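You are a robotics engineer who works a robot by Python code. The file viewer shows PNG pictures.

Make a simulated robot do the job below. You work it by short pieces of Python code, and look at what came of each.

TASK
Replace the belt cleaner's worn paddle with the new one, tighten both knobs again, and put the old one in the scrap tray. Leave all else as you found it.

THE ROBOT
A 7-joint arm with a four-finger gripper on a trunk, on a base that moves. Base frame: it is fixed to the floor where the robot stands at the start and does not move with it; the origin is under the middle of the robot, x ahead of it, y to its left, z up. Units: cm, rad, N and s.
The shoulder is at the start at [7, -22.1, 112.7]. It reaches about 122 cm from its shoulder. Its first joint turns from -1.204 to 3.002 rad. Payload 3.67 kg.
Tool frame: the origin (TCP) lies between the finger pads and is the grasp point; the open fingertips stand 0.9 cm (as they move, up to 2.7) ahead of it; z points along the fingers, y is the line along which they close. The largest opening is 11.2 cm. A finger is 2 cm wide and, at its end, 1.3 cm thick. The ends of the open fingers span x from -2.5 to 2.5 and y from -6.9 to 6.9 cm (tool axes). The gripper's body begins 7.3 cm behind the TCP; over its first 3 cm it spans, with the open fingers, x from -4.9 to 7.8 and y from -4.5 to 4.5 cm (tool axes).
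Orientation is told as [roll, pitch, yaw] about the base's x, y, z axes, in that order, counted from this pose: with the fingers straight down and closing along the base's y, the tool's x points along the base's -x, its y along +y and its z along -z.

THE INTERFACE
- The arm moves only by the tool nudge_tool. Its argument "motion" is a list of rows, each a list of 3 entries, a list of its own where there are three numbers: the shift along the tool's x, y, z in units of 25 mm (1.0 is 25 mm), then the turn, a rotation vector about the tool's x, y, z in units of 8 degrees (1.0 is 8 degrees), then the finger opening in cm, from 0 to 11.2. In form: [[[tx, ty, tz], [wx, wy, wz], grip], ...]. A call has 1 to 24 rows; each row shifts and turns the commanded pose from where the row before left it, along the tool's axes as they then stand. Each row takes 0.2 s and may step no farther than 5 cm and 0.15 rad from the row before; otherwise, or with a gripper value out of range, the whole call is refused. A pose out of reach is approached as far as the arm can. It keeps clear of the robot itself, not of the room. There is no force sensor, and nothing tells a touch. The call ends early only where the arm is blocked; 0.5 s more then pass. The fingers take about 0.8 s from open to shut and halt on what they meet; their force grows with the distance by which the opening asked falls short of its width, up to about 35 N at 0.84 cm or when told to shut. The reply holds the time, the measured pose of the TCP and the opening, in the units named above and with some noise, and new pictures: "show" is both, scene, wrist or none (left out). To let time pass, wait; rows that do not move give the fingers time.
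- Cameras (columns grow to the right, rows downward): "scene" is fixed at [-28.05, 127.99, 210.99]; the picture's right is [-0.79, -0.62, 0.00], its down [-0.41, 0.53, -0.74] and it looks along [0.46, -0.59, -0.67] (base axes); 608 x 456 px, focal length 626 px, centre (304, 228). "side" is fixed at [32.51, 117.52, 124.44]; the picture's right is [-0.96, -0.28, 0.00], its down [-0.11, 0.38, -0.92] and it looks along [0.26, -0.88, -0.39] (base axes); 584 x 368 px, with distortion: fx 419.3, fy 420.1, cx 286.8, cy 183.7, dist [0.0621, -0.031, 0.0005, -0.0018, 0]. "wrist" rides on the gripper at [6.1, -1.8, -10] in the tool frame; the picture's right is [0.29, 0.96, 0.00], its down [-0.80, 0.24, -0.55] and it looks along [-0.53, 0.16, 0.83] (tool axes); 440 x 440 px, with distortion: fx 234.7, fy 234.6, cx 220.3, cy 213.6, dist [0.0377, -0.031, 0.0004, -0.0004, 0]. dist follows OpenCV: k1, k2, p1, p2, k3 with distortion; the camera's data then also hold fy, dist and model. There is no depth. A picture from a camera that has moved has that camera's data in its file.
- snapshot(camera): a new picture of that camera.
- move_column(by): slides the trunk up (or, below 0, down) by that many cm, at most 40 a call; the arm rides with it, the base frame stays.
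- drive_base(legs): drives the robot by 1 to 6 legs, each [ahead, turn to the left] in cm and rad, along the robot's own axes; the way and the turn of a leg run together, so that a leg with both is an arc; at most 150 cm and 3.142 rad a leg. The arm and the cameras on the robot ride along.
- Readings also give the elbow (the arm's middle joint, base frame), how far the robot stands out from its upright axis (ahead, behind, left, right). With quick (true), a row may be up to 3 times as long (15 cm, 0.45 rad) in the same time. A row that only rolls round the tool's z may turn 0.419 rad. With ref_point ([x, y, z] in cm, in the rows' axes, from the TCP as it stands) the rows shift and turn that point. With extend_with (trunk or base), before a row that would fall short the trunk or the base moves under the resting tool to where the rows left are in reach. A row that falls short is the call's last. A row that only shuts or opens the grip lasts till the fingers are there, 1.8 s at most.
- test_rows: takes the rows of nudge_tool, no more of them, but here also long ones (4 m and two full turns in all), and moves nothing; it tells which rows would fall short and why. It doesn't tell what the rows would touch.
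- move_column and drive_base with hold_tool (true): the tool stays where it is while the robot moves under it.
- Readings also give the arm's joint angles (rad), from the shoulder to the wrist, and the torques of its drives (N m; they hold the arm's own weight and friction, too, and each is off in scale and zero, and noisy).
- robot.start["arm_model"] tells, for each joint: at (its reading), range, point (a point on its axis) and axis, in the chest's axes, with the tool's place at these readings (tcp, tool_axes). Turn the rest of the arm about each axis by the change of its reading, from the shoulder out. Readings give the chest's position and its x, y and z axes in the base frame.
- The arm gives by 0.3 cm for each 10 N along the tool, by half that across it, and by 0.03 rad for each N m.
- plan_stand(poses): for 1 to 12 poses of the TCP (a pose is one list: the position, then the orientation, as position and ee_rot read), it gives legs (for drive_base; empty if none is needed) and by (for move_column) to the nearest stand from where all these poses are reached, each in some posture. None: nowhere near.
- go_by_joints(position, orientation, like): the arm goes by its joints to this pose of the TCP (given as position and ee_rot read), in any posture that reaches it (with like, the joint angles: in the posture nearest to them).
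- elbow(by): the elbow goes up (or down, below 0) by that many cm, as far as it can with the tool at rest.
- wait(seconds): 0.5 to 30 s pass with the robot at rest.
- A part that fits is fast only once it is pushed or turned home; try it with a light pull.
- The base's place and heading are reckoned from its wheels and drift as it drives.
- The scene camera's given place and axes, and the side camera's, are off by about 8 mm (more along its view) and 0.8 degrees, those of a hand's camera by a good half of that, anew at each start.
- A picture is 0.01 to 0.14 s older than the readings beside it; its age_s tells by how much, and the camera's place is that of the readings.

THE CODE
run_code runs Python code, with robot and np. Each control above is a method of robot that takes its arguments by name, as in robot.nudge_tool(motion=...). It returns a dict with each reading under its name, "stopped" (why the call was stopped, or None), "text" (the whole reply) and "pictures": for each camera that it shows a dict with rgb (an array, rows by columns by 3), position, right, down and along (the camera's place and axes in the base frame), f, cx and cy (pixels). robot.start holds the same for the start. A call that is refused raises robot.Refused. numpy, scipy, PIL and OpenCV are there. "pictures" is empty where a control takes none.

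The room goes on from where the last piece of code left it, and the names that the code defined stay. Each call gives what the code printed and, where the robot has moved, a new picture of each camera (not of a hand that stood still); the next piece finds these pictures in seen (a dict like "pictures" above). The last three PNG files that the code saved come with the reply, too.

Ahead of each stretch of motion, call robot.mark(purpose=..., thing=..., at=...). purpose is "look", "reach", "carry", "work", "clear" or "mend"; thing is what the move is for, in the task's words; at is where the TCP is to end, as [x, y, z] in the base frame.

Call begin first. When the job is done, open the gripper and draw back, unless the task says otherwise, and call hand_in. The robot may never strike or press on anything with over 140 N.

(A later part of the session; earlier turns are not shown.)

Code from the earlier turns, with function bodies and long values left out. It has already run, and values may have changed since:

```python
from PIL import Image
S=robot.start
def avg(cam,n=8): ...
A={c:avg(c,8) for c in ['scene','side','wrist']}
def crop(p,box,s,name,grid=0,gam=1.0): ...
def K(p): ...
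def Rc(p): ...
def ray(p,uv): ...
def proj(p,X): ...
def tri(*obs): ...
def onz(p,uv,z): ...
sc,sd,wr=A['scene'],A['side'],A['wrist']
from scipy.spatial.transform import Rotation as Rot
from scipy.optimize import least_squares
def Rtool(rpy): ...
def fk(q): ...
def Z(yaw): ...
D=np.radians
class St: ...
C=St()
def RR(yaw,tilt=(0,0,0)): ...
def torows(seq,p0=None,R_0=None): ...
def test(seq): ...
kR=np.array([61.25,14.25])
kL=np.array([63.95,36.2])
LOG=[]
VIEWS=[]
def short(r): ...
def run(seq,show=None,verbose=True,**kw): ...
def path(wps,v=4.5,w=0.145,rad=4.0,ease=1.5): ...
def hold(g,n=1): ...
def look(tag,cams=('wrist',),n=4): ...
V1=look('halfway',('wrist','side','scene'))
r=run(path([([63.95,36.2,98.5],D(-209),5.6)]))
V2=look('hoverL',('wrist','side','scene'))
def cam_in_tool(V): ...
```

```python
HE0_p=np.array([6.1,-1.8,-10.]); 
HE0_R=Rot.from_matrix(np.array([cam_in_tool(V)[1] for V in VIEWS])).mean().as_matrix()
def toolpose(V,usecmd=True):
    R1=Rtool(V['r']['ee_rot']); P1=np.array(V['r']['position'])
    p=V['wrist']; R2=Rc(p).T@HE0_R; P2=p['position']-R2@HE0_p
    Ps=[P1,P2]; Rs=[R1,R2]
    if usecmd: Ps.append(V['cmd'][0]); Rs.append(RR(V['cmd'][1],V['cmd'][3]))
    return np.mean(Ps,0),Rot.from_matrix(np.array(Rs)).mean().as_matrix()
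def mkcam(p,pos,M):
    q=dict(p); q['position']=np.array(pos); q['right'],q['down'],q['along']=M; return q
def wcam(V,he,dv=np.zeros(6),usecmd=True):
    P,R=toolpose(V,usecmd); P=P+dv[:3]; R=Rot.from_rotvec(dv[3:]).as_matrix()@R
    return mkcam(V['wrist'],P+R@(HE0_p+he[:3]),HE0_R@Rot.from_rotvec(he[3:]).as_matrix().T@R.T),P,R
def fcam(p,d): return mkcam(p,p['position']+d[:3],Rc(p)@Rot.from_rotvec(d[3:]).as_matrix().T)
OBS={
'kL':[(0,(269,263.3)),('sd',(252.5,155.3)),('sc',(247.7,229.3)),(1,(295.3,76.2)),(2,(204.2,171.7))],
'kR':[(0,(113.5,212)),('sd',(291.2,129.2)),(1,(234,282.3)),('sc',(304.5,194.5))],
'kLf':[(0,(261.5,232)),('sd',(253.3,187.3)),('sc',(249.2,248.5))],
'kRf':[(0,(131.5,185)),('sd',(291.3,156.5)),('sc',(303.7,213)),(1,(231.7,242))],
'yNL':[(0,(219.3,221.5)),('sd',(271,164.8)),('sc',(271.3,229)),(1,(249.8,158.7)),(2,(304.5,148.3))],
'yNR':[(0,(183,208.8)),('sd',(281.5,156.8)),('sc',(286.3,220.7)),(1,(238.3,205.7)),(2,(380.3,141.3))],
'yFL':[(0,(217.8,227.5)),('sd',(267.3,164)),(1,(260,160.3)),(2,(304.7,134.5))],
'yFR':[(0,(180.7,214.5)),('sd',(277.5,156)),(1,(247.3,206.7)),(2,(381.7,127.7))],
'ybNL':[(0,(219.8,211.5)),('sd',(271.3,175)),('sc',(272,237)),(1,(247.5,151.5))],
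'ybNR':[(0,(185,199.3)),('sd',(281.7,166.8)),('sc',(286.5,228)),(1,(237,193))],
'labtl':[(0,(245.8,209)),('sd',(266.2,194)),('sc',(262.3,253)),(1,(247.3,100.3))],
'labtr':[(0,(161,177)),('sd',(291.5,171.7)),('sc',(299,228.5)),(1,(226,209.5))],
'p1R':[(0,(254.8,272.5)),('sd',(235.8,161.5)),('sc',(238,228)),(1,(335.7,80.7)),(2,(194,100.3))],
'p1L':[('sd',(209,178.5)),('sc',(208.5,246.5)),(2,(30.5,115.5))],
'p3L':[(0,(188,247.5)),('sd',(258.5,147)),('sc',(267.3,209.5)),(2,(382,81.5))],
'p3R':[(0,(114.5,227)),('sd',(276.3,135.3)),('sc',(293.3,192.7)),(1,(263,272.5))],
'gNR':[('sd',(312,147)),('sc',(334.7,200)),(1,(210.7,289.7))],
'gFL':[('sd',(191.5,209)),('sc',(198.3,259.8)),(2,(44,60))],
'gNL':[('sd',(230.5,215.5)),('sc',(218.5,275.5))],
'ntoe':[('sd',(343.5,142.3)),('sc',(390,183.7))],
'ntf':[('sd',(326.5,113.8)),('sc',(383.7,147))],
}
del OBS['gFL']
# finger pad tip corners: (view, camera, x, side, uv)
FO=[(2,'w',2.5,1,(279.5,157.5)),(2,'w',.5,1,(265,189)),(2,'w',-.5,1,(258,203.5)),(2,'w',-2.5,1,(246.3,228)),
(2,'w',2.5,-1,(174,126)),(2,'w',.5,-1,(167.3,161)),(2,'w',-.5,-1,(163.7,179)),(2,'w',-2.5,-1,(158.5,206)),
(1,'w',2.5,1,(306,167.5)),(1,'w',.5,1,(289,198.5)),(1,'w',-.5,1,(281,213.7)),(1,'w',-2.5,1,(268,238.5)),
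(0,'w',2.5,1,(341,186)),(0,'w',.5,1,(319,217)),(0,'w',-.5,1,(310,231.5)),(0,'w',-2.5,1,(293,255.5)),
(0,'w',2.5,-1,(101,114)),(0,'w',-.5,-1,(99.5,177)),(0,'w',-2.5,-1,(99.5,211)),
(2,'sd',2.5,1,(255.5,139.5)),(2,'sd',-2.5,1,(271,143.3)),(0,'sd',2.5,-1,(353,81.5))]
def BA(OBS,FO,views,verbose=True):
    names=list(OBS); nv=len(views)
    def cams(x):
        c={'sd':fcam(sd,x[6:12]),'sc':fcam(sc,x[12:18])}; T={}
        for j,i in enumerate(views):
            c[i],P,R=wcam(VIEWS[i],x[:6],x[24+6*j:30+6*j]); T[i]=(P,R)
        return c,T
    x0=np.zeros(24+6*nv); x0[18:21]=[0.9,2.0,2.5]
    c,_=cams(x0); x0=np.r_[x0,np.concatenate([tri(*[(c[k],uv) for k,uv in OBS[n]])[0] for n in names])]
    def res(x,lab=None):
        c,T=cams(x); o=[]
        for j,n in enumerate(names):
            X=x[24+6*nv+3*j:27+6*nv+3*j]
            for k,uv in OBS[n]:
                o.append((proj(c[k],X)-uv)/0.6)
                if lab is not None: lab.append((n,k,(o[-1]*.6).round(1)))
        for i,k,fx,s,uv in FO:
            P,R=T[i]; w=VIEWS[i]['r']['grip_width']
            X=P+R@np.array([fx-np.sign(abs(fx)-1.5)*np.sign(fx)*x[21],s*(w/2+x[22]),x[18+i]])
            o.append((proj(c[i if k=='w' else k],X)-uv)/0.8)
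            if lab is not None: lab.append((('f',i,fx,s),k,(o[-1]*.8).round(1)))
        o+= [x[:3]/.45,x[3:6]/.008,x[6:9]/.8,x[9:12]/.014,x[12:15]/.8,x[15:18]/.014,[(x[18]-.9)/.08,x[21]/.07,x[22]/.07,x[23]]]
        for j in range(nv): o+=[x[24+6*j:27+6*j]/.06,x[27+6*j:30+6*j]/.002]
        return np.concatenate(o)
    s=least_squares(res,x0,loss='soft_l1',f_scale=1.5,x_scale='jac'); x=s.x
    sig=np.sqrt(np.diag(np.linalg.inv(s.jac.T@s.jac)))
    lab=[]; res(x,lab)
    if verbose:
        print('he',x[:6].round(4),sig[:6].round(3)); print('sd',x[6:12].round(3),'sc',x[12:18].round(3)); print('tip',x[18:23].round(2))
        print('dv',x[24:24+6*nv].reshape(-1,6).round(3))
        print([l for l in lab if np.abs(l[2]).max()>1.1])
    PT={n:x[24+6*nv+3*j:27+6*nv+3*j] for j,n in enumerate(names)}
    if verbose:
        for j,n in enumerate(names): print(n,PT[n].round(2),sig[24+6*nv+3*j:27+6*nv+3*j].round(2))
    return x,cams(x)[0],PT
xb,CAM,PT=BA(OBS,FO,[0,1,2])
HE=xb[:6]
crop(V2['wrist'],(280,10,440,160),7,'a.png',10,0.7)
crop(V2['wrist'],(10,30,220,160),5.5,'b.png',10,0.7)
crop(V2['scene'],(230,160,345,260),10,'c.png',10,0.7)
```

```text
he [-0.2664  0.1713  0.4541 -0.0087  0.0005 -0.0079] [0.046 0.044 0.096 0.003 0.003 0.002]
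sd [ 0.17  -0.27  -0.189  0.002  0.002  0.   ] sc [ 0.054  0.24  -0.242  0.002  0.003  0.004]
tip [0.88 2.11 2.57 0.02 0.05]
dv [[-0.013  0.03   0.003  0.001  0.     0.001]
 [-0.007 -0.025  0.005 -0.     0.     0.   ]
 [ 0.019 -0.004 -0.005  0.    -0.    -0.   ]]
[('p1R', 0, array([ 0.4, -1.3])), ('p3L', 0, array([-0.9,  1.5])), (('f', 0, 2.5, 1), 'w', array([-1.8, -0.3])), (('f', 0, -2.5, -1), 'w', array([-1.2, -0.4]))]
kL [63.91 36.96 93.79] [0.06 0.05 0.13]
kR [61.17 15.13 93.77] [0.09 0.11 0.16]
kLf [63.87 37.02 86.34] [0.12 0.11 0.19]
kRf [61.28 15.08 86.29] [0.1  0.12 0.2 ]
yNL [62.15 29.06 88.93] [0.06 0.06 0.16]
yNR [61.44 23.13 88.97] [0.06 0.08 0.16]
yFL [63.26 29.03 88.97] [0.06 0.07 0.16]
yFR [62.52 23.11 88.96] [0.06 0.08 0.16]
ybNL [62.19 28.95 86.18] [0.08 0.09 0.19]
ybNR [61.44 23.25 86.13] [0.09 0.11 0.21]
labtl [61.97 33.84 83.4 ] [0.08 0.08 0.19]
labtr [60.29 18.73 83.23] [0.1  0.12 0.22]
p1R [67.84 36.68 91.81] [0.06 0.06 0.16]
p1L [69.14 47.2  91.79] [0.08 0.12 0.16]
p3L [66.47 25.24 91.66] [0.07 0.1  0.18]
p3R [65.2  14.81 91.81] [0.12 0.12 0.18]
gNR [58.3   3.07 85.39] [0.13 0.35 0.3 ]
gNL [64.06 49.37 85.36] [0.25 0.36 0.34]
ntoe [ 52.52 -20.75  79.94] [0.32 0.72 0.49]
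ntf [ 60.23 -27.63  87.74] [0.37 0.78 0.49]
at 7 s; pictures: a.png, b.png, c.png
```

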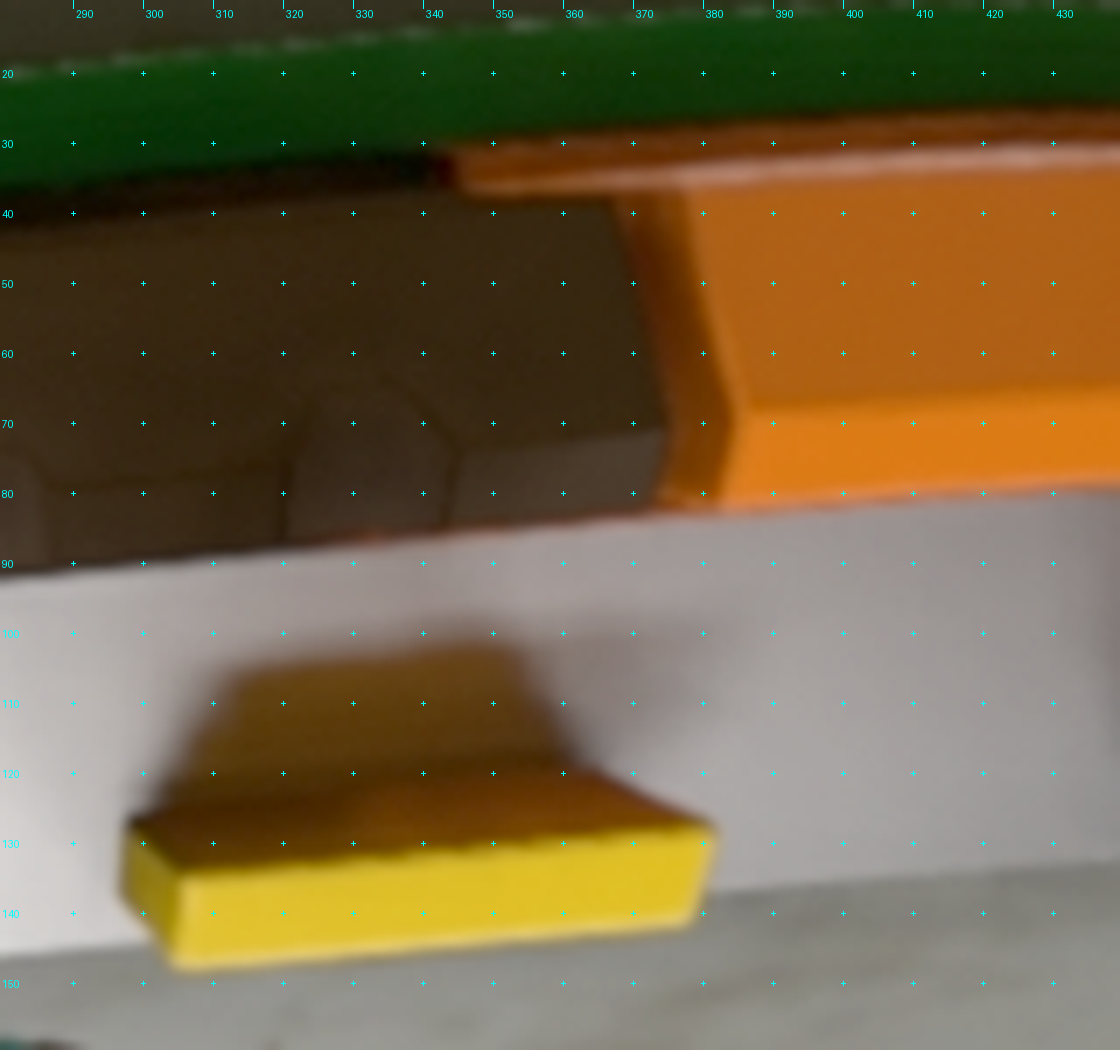

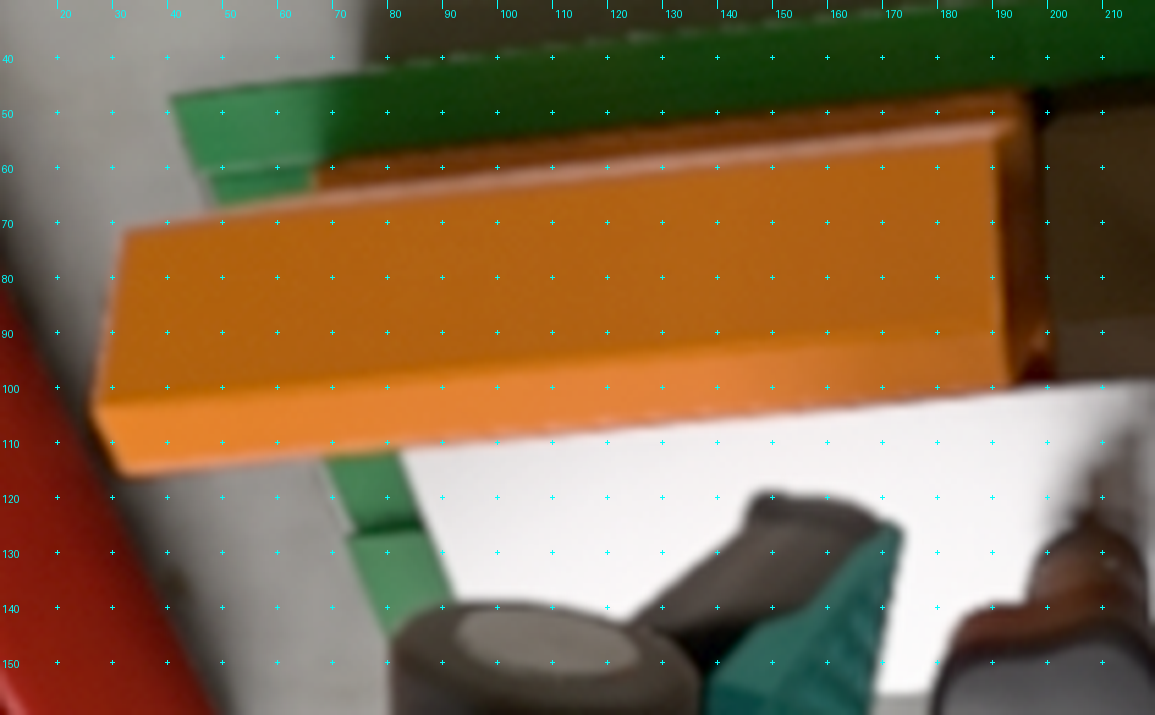

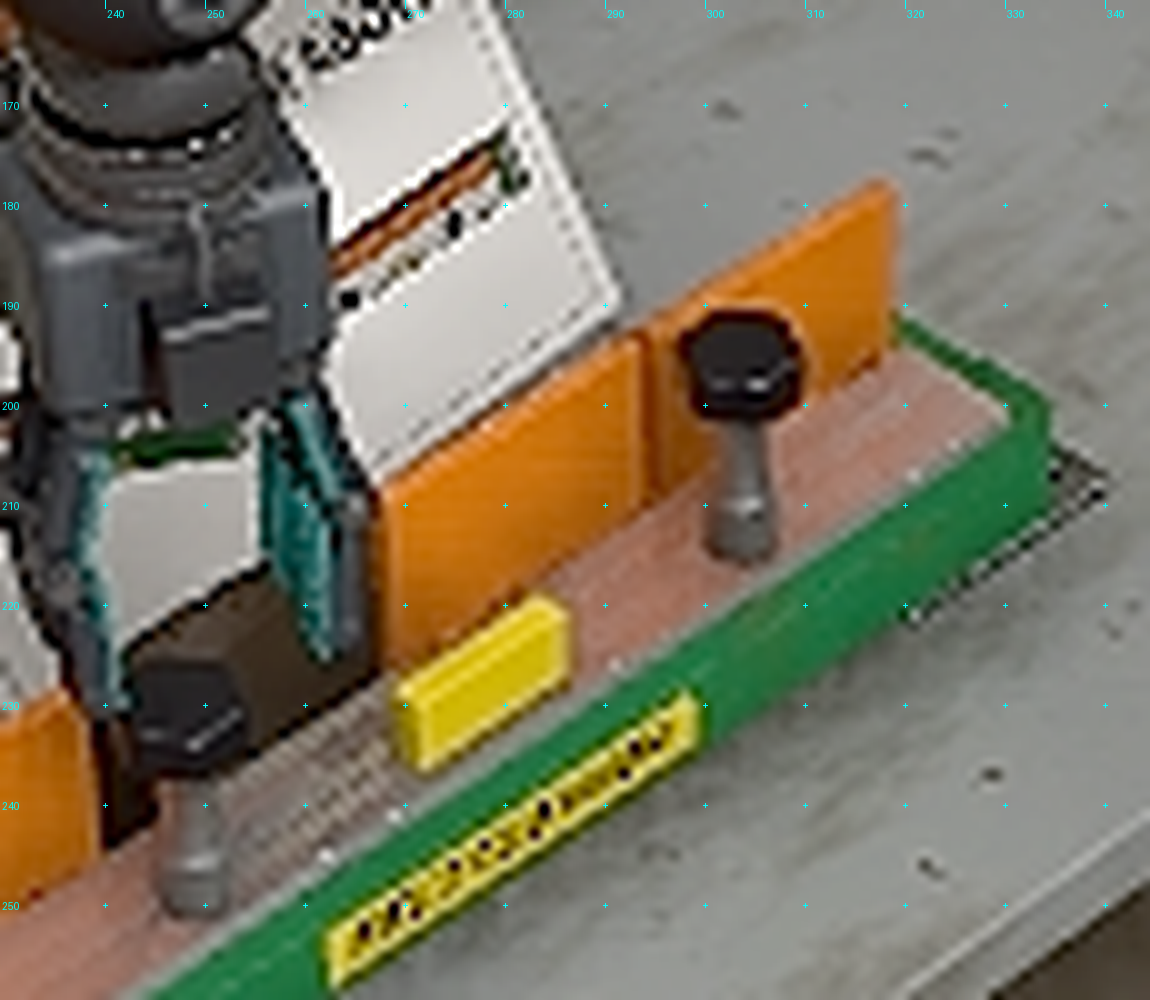

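```python
from PIL import ImageDraw
def over(cam,polys,box,s,name,gam=0.7,grid=0,pts=()):
    im=crop(cam,box,s,None,grid,gam); d=ImageDraw.Draw(im)
    for P_,col in polys:
        uv=np.atleast_2d(proj(cam,P_)); xy=[((u-box[0]+.5)*s,(v-box[1]+.5)*s) for u,v in uv]; d.line(xy,fill=col,width=1)
    for X in pts:
        u,v=proj(cam,X); x,y=(u-box[0]+.5)*s,(v-box[1]+.5)*s; d.line([x-6,y,x+6,y],fill='red'); d.line([x,y-6,x,y+6],fill='red')
    if name: im.save(name)
    return im
def star(c,phi,z,r0=1.87,a=0.11):
    t=np.linspace(0,2*np.pi,73); r=r0+a*np.cos(6*(t-phi)); return np.stack([c[0]+r*np.cos(t),c[1]+r*np.sin(t),np.full_like(t,z)],1)
def circ(c,r,z): return star(c,0,z,r,0)
for i,vs in {2:[(211.5,143.5),(232,165.5),(222.5,191),(197,196.3),(175.7,174),(184,150)],1:[(301,44),(321.5,62),(314.5,95),(289,106.7),(269,90),(275,58.5)]}.items():
    Q=np.array([onz(CAM[i],v,93.72) for v in vs]); c=Q.mean(0); d=Q-c
    print(c,np.hypot(d[:,0],d[:,1]).round(2),(np.degrees(np.arctan2(d[:,1],d[:,0]))%60).round(0))
kL=np.array([63.91,36.96]); kR=np.array([61.2,15.12])
def knob(c,phi,zt): return [(star(c,phi,zt-.08),'lime'),(star(c,phi,zt-1.5),'yellow'),(circ(c,1.0,zt-7.55),'cyan')]
over(CAM[2],knob(kL,D(33),93.8),(160,110,250,210),10,'a.png')
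over(CAM[1],knob(kR,D(33),93.8),(200,225,270,305),12,'b.png')
over(mkcam(V2['side'],CAM['sd']['position'],Rc(CAM['sd'])),knob(kL,D(33),93.8)+knob(kR,D(33),93.8),(230,120,305,195),14,'c.png')
```

```text
[63.90666667 36.95666667 93.72      ] [1.88 1.87 1.93 1.97 1.87 1.83] [32. 30. 28. 32. 24. 28.]
[63.96166667 36.92666667 93.72      ] [1.89 1.89 2.01 1.93 1.91 1.9 ] [30. 30. 27. 29. 27. 27.]
at 7 s; pictures: a.png, b.png, c.png
```

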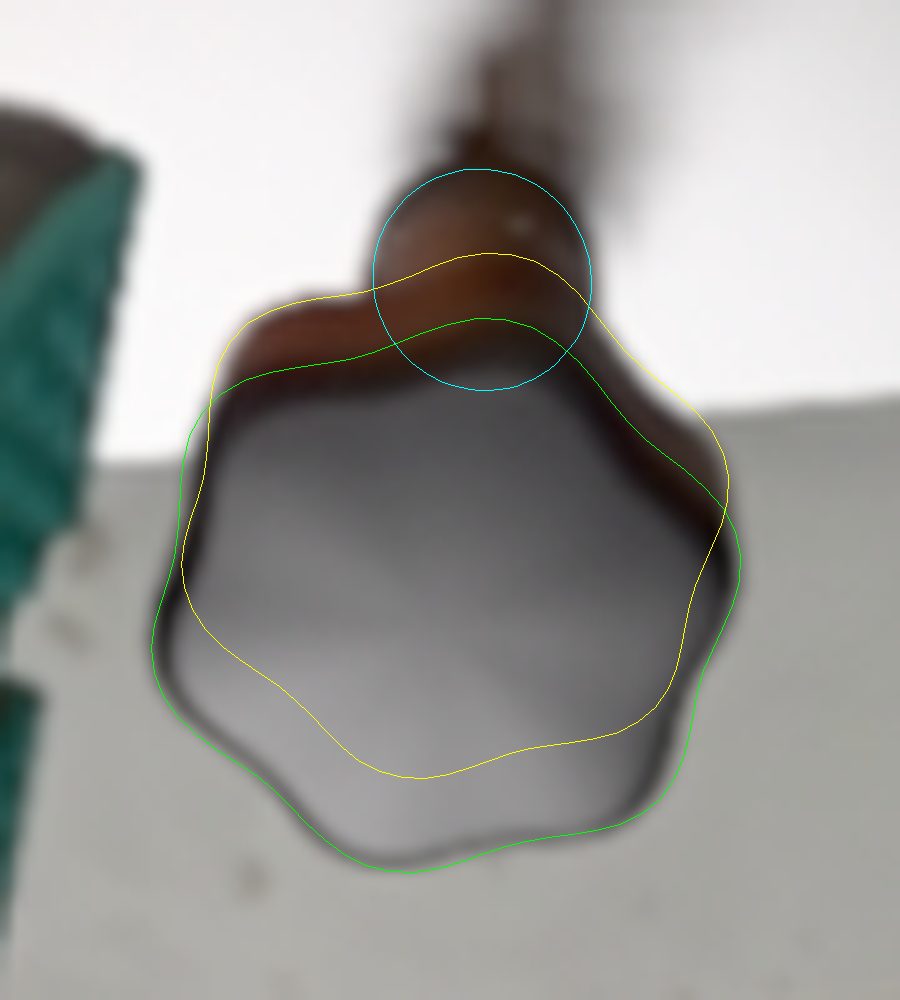

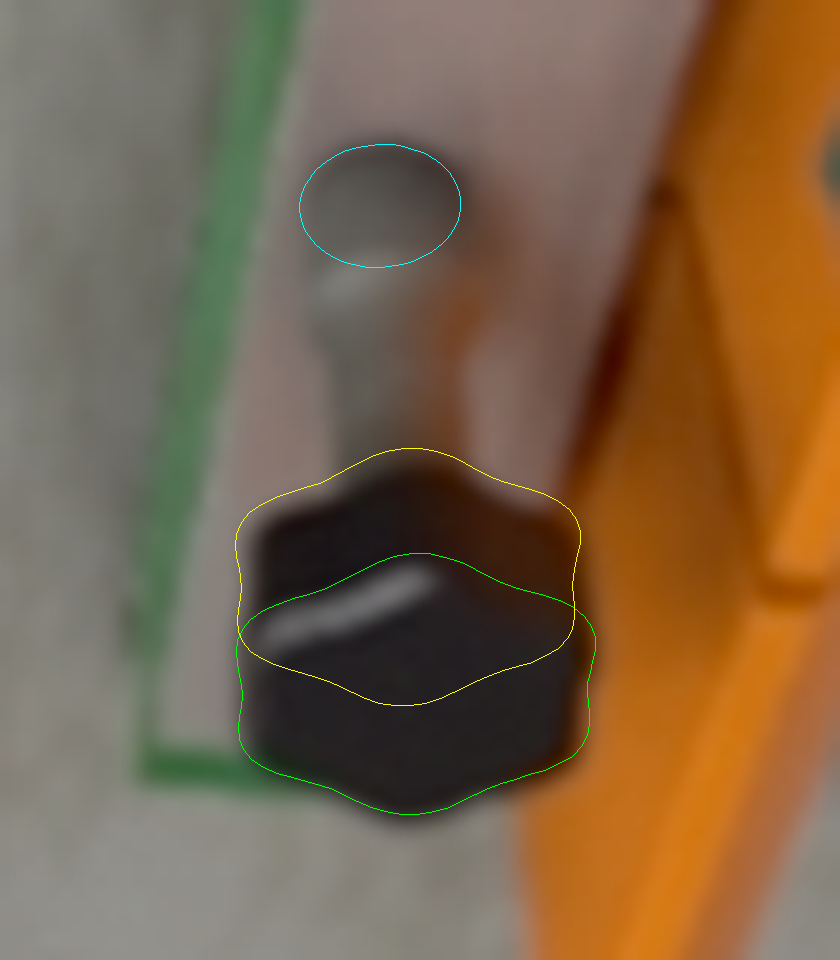

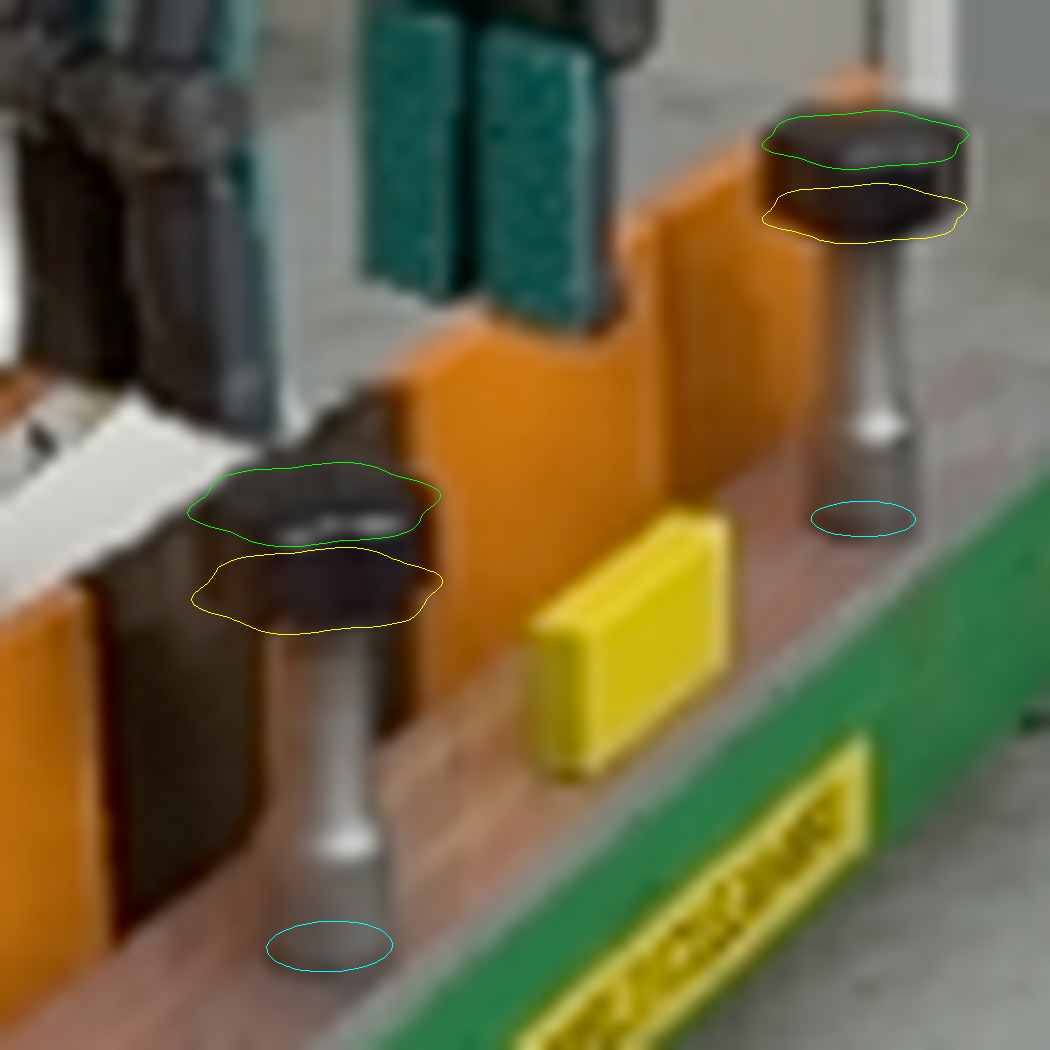

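```python
ZG=94.9
r=run(path([([*kL,97.2],D(-210.5),5.2),([*kL,ZG],D(-210.5),5.0)],v=1.5,rad=1)+[([*kL,ZG],D(-210.5),0)])
print(r['text'])
V3=look('gripL',('wrist','side'))
def W(V,usecmd=True): return wcam(V,HE,usecmd=usecmd)[0]
def SD(V): return mkcam(V['side'],CAM['sd']['position'],Rc(CAM['sd']))
def SC(V): return mkcam(V['scene'],CAM['sc']['position'],Rc(CAM['sc']))
over(W(V3),knob(kL,D(29.5),93.8),(120,110,320,290),5,'a.png')
over(SD(V3),[],(220,120,305,205),12,'b.png',grid=10)
```

```text
t=8.6 pos=[64.04, 36.97, 94.87] rot=[0.002, -0.002, 2.613] g=3.83 q=[2.105, -0.274, 1.038, 1.367, 2.295, 1.11, 1.847] tq=[52.04, 13.76, 12.13, -14.03, -0.52, 0.2, 0.59] chest=[0.03, 0.03, 112.75] stop=None
   err [ 0.13  0.01 -0.03] roterr [-0.001  0.003  0.004]
time_s: 8.6
position: [64.04, 36.97, 94.87]
ee_rot: [0.002, -0.002, 2.613]
grip_width: 3.83
joint angles: [2.105, -0.274, 1.038, 1.367, 2.295, 1.11, 1.847]
joint torques: [52.04, 13.76, 12.13, -14.03, -0.52, 0.2, 0.59]
elbow: [50.34, -5.14, 136.0]
joints allow a turn about the tool's z of: [0.873, -5.061]
trunk travel left (down, up): [-57.5, 26.5]
robot x, y, heading: [-0.12, -0.29, -0.003]
stands out: [72.5, 28.0, 42.8, 30.4]
chest position: [0.03, 0.03, 112.75]
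chest axes: [[1.0, 0.0, -0.0003], [0.0, 1.0, -0.0001], [0.0003, 0.0001, 1.0]]
at 9 s; pictures: scene, wrist, side, a.png, b.png
```

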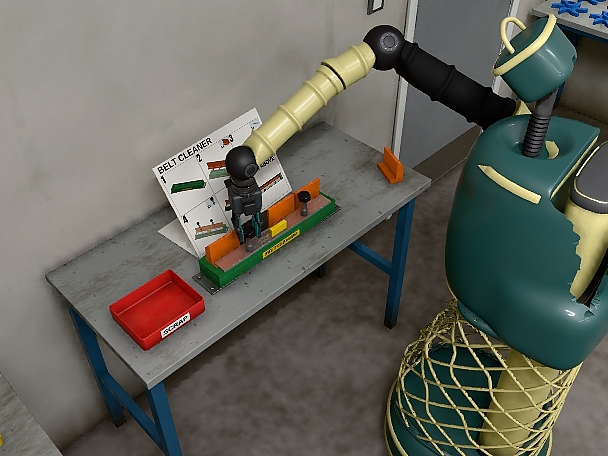

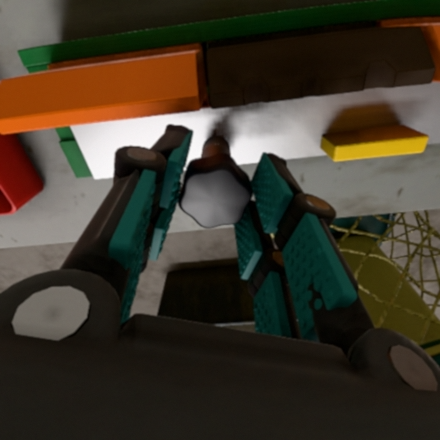

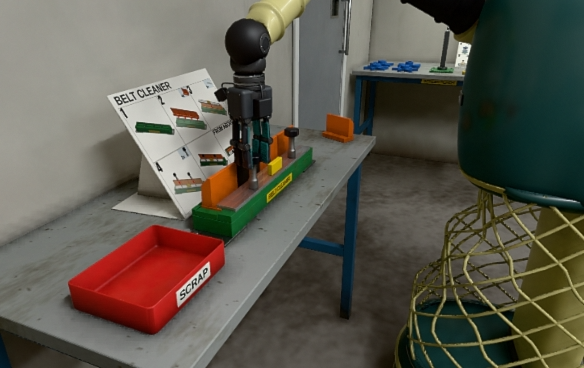

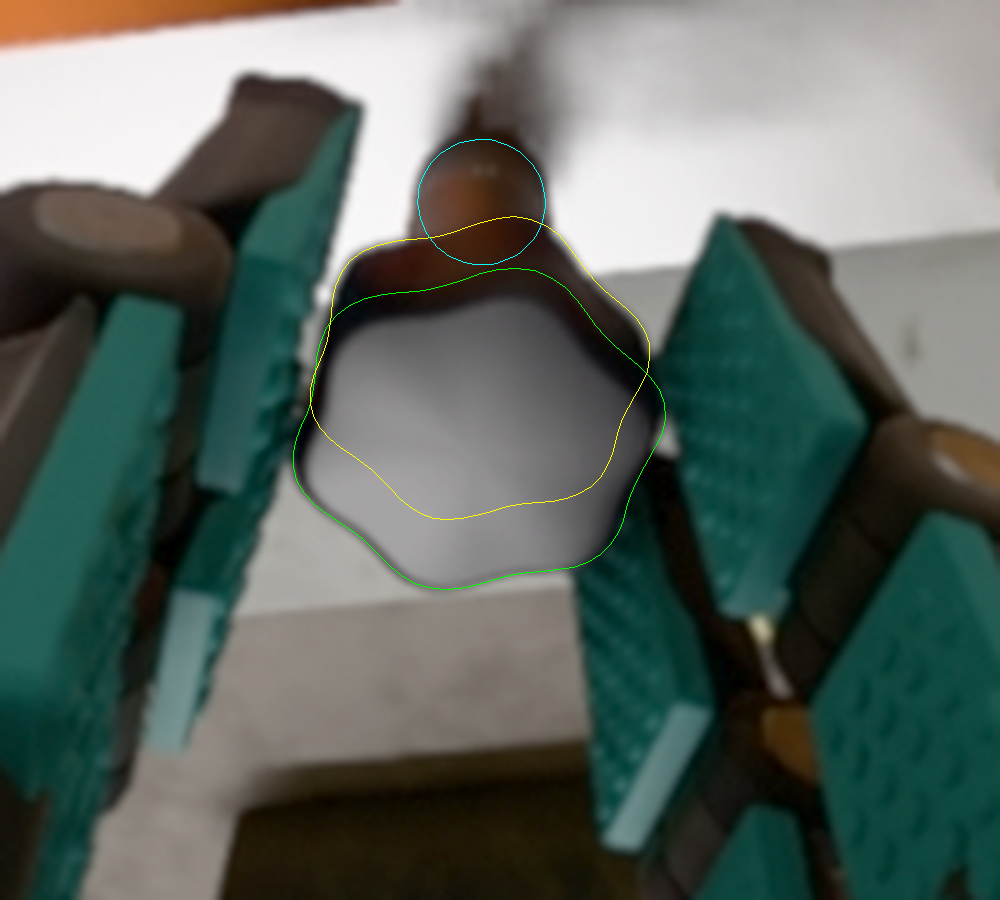

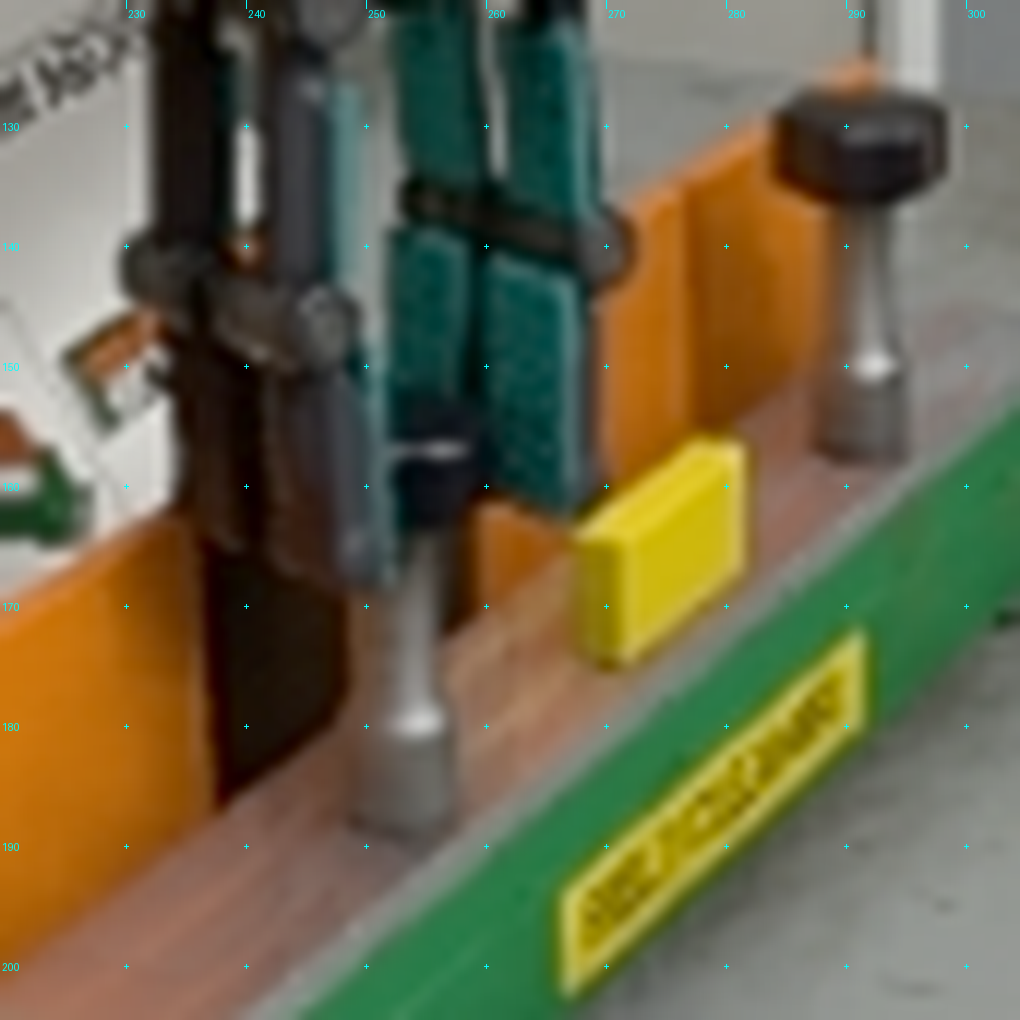

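```python
def roll(to,g,w=0.40,ease=1.5):
    d=to-C.yaw; L=abs(d)/w; n=int(np.ceil(L))
    while True:
        k=np.arange(n)+.5; sp=np.minimum(1,np.minimum(k,n-k)/ease)
        if sp.sum()>=L: break
        n+=1
    return [(C.p.copy(),C.yaw+d*f,g,C.tilt.copy()) for f in np.cumsum(sp)/sp.sum()]
robot.mark(purpose='work',thing='left knob',at=[*kL,ZG])
r=run(roll(D(69.5),0,w=0.33,ease=2.5))
print(r['text'])
V4=look('turnL1',('wrist','side'))
over(W(V4),knob(kL,D(29.5+280),93.8),(120,110,320,290),5,'a.png')
over(SD(V4),[],(220,120,305,205),12,'b.png',grid=10)
```

```text
t=12.6 pos=[63.95, 36.88, 94.91] rot=[0.004, 0.002, 1.214] g=3.83 q=[1.726, -0.154, 1.477, 1.365, 1.749, 1.489, -2.852] tq=[55.85, 1.23, 17.76, -8.15, -1.14, -0.82, 0.55] chest=[0.02, -0.13, 112.79] stop=None
   err [ 0.04 -0.08  0.01] roterr [-0.     0.004  0.001]
time_s: 12.6
position: [63.95, 36.88, 94.91]
ee_rot: [0.004, 0.002, 1.214]
grip_width: 3.83
joint angles: [1.726, -0.154, 1.477, 1.365, 1.749, 1.489, -2.852]
joint torques: [55.85, 1.23, 17.76, -8.15, -1.14, -0.82, 0.55]
elbow: [57.26, -10.34, 120.21]
joints allow a turn about the tool's z of: [5.934, -0.175]
trunk travel left (down, up): [-57.5, 26.5]
robot x, y, heading: [-0.12, -0.29, -0.003]
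stands out: [68.8, 28.0, 42.1, 30.0]
chest position: [0.02, -0.13, 112.79]
chest axes: [[1.0, -0.0001, 0.0], [0.0001, 1.0, 0.0003], [0.0, -0.0003, 1.0]]
at 13 s; pictures: scene, wrist, side, a.png, b.png
```

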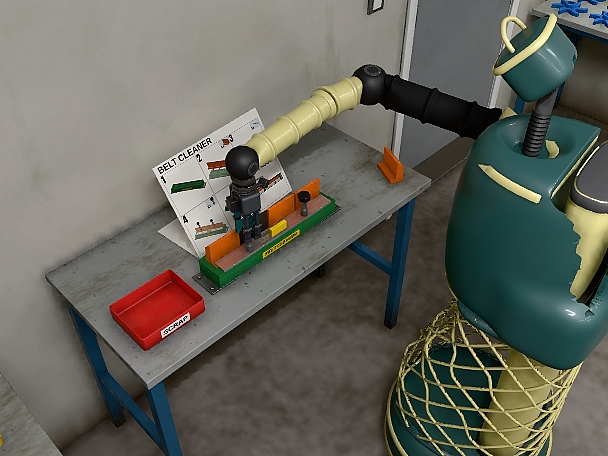

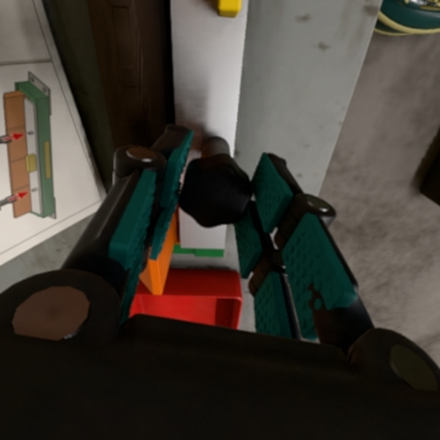

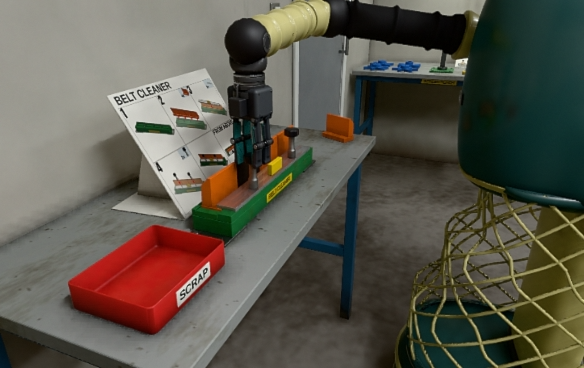

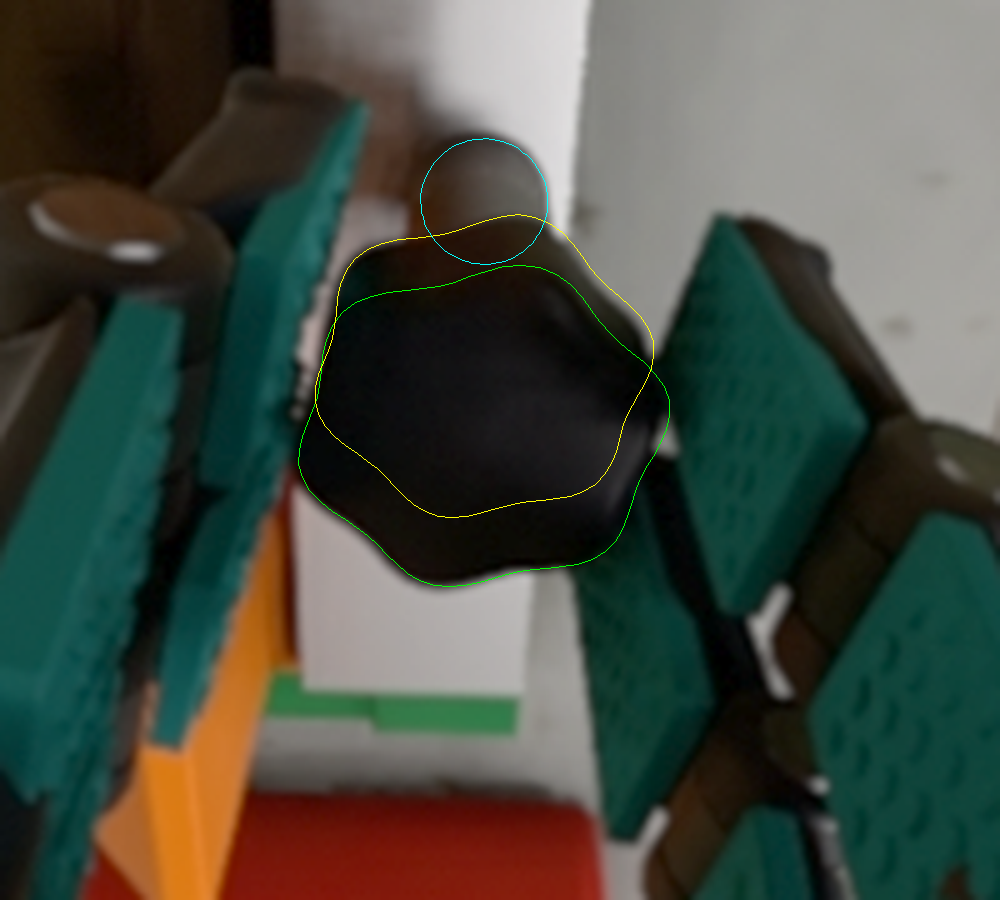

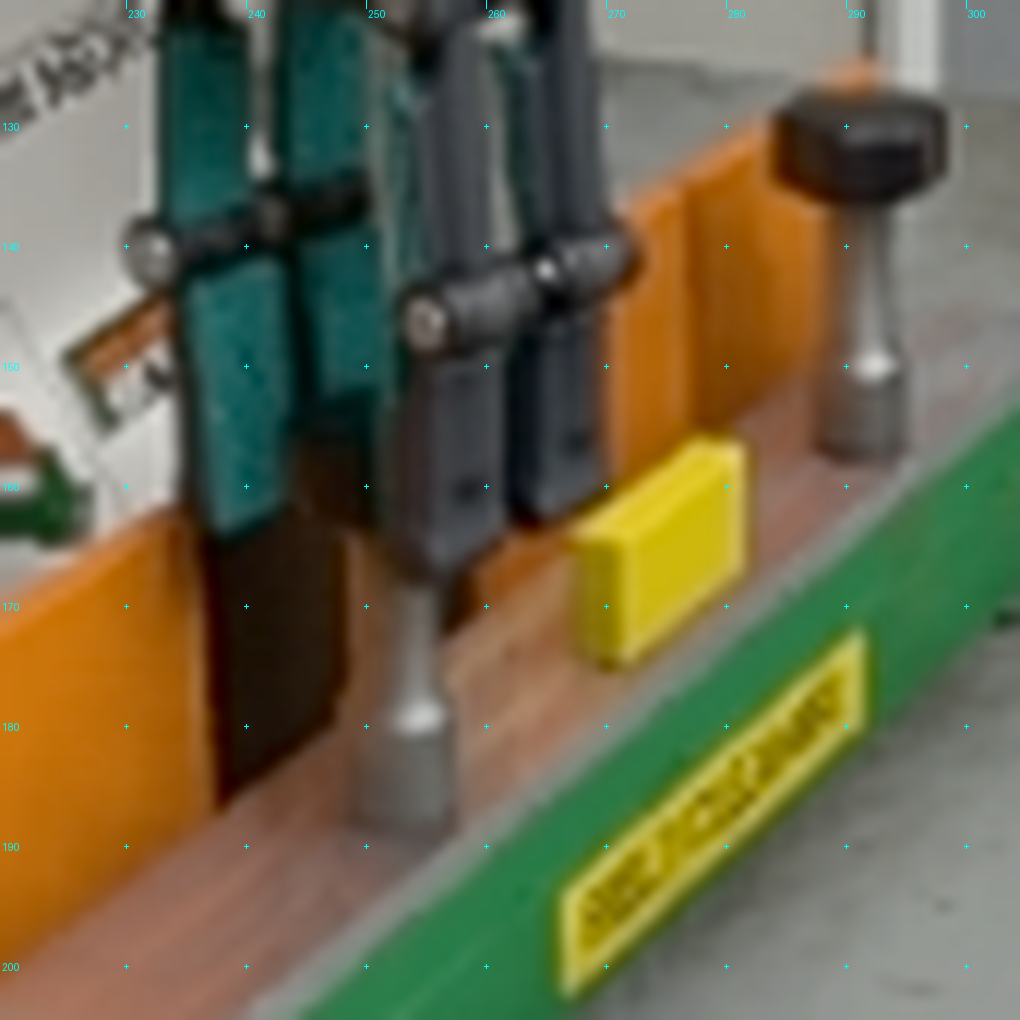

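```python
r=run([([*kL,ZG+0.2],C.yaw,0),([*kL,ZG+0.45],C.yaw,0)])
V5=look('pullL1',('wrist','side'))
def strip(Vs,cam,box,s,name,gam=0.7,grid=10):
    ims=[crop(V[cam],box,s,None,grid,gam) for V in Vs]
    o=Image.new('RGB',(sum(i.width for i in ims),ims[0].height)); x=0
    for i in ims: o.paste(i,(x,0)); x+=i.width
    o.save(name)
strip([V3,V4,V5],'side',(238,155,268,197),14,'a.png')
strip([V4,V5],'wrist',(160,115,270,240),5.5,'b.png')
def hl(V,box=(251,175,258,185)):
    a=V['side']['rgb'][box[1]:box[3],box[0]:box[2]].astype(float).mean(2); a=np.clip(a-(a.max()*.7),0,None)
    yy,xx=np.mgrid[box[1]:box[3],box[0]:box[2]]; return round((a*xx).sum()/a.sum(),2),round((a*yy).sum()/a.sum(),2)
print([hl(V) for V in (VIEWS[0],V2,V3,V4,V5)])
```

```text
t=13.1 pos=[63.96, 36.88, 94.92] rot=[0.004, 0.002, 1.214] g=3.83 q=[1.728, -0.152, 1.477, 1.368, 1.751, 1.489, -2.85] tq=[62.08, 4.6, 22.1, -8.17, -0.91, -0.83, 0.81] chest=[0.01, 0.04, 112.87] stop=None
   err [ 0.05 -0.08 -0.43] roterr [-0.     0.004  0.001]
[(np.float64(254.47), np.float64(179.63)), (np.float64(254.48), np.float64(179.61)), (np.float64(254.49), np.float64(179.61)), (np.float64(254.67), np.float64(179.29)), (np.float64(254.68), np.float64(179.29))]
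at 13 s; pictures: scene, wrist, side, a.png, b.png
```

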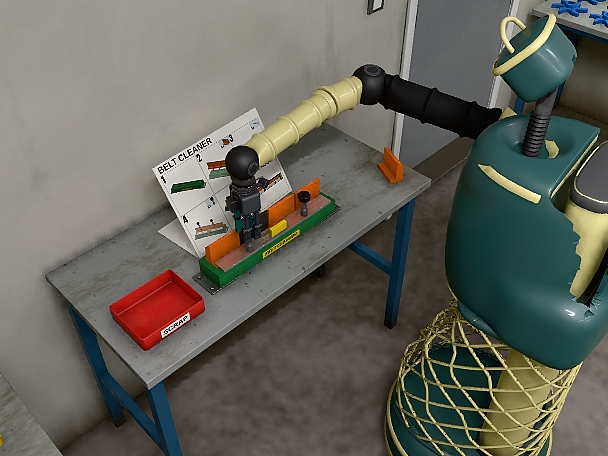

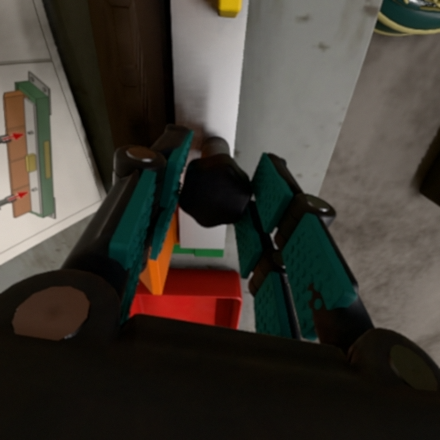

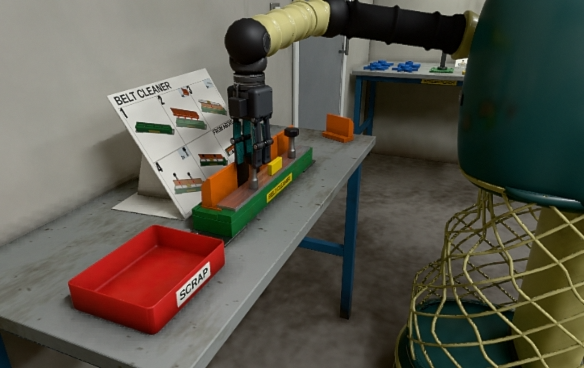

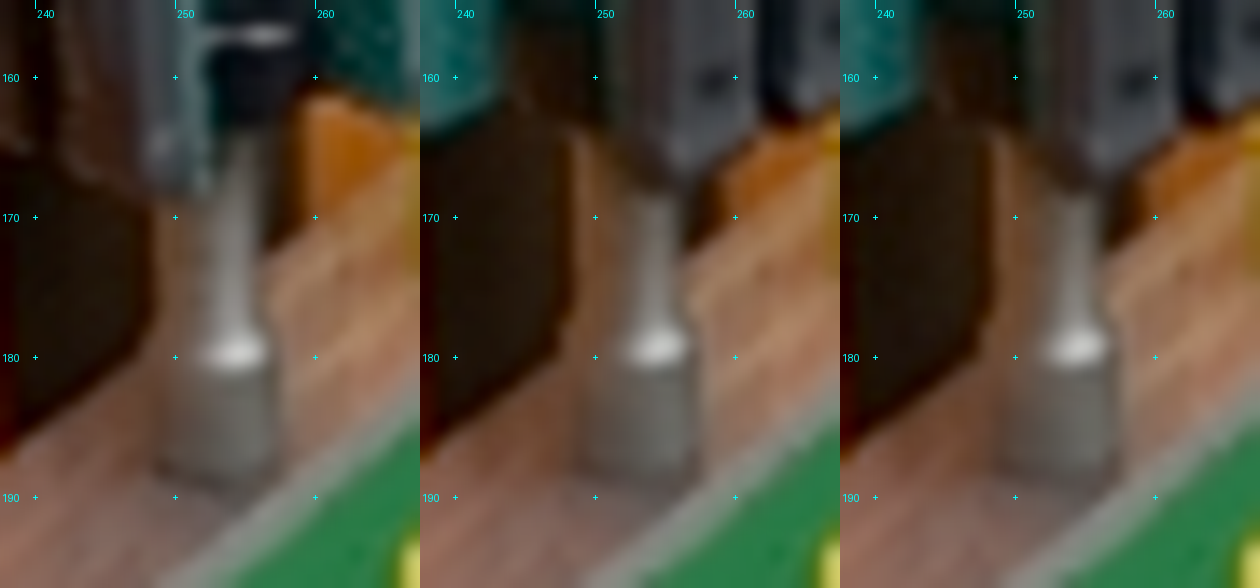

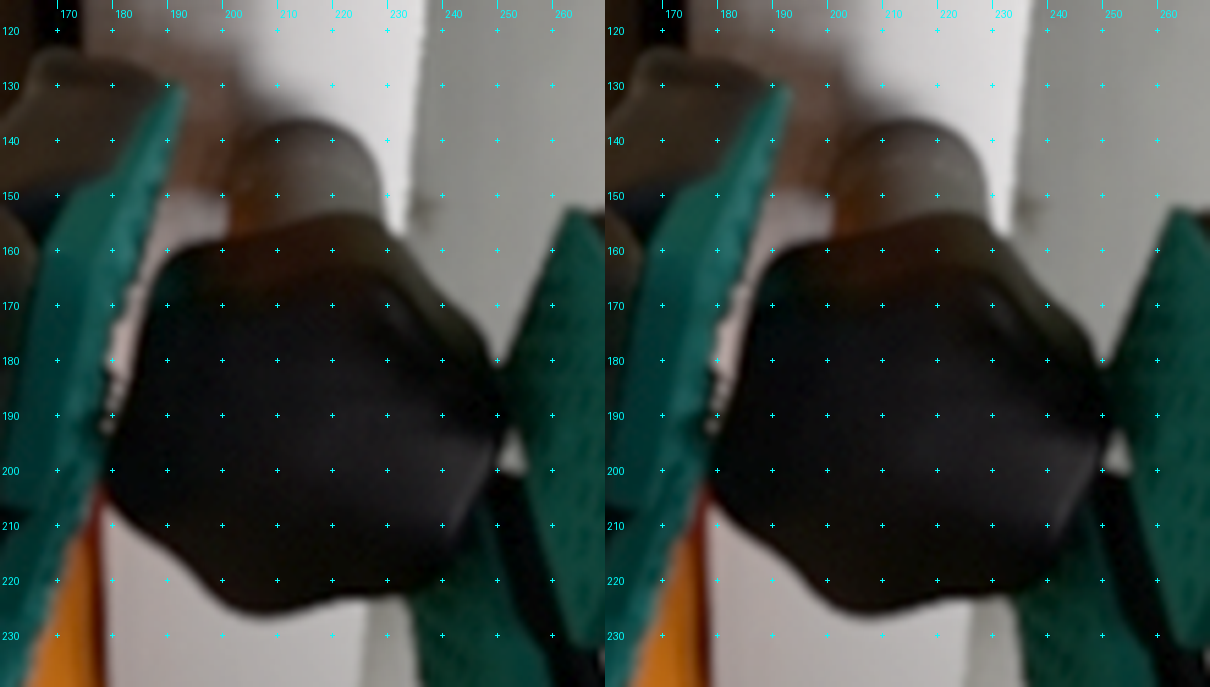

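```python
def sim(seq):
    """advance a scratch copy of the commanded state, for chaining"""
    s=seq[-1]; C.p=np.array(s[0],float); C.yaw=s[1]; C.g=s[2]; C.tilt=np.array(s[3] if len(s)>3 else (0,0,0),float); return seq
class Plan:
    def __enter__(s): s.sv=(C.p.copy(),C.yaw,C.g,C.tilt.copy()); s.seq=[]; return s
    def add(s,seq): s.seq+=sim(seq)
    def __exit__(s,*a): C.p,C.yaw,C.g,C.tilt=s.sv
def regrip(k,z,yaw):
    with Plan() as P:
        if abs(C.p[2]-z)>0.12: P.add([([*k,z],C.yaw,C.g)])
        P.add(hold(5.3)); P.add(roll(yaw,5.3,w=0.41)); P.add([([*k,z],yaw,5.3)] if abs(C.p[2]-z)>1e-6 else hold(5.3)); P.add(hold(0))
    return run(P.seq)
def stroke(k,z,yaw,w=0.38):
    with Plan() as P:
        P.add([([*k,z],C.yaw,0)]); P.add(roll(yaw,0,w=w,ease=2))
    return run(P.seq)
r=regrip(kL,ZG+0.08,D(-230.5))
assert not r['stopped'] and 3.6<r['grip_width']<4.0
V6=look('gripL2',('wrist','side'),2)
r=stroke(kL,ZG+0.5,D(69.5))
V7=look('turnL2',('wrist','side'))
print([hl(V) for V in (V6,V7)])
strip([V5,V6,V7],'side',(238,155,268,197),14,'a.png')
strip([V6,V7],'wrist',(160,115,270,240),5.5,'b.png')
```

```text
t=18.4 pos=[63.99, 36.96, 95.04] rot=[0.001, -0.004, 2.255] g=3.83 q=[2.108, -0.272, 1.04, 1.365, 2.299, 1.114, 2.201] tq=[47.97, 12.99, 10.4, -14.06, -0.54, -0.19, 0.55] chest=[-0.03, 0.01, 112.57] stop=None
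   err [0.08 0.   0.06] roterr [ 0.002  0.003 -0.005]
t=22.2 pos=[64.03, 36.99, 95.09] rot=[0.006, 0.0, 1.214] g=3.83 q=[1.717, -0.15, 1.497, 1.367, 1.737, 1.506, -2.848] tq=[58.27, 3.96, 20.06, -6.94, -0.18, 0.36, 0.55] chest=[0.04, -0.09, 112.57] stop=None
   err [ 0.12  0.03 -0.31] roterr [0.002 0.006 0.001]
[(np.float64(254.57), np.float64(179.19)), (np.float64(254.75), np.float64(178.77))]
at 22 s; pictures: scene, wrist, side, a.png, b.png
```

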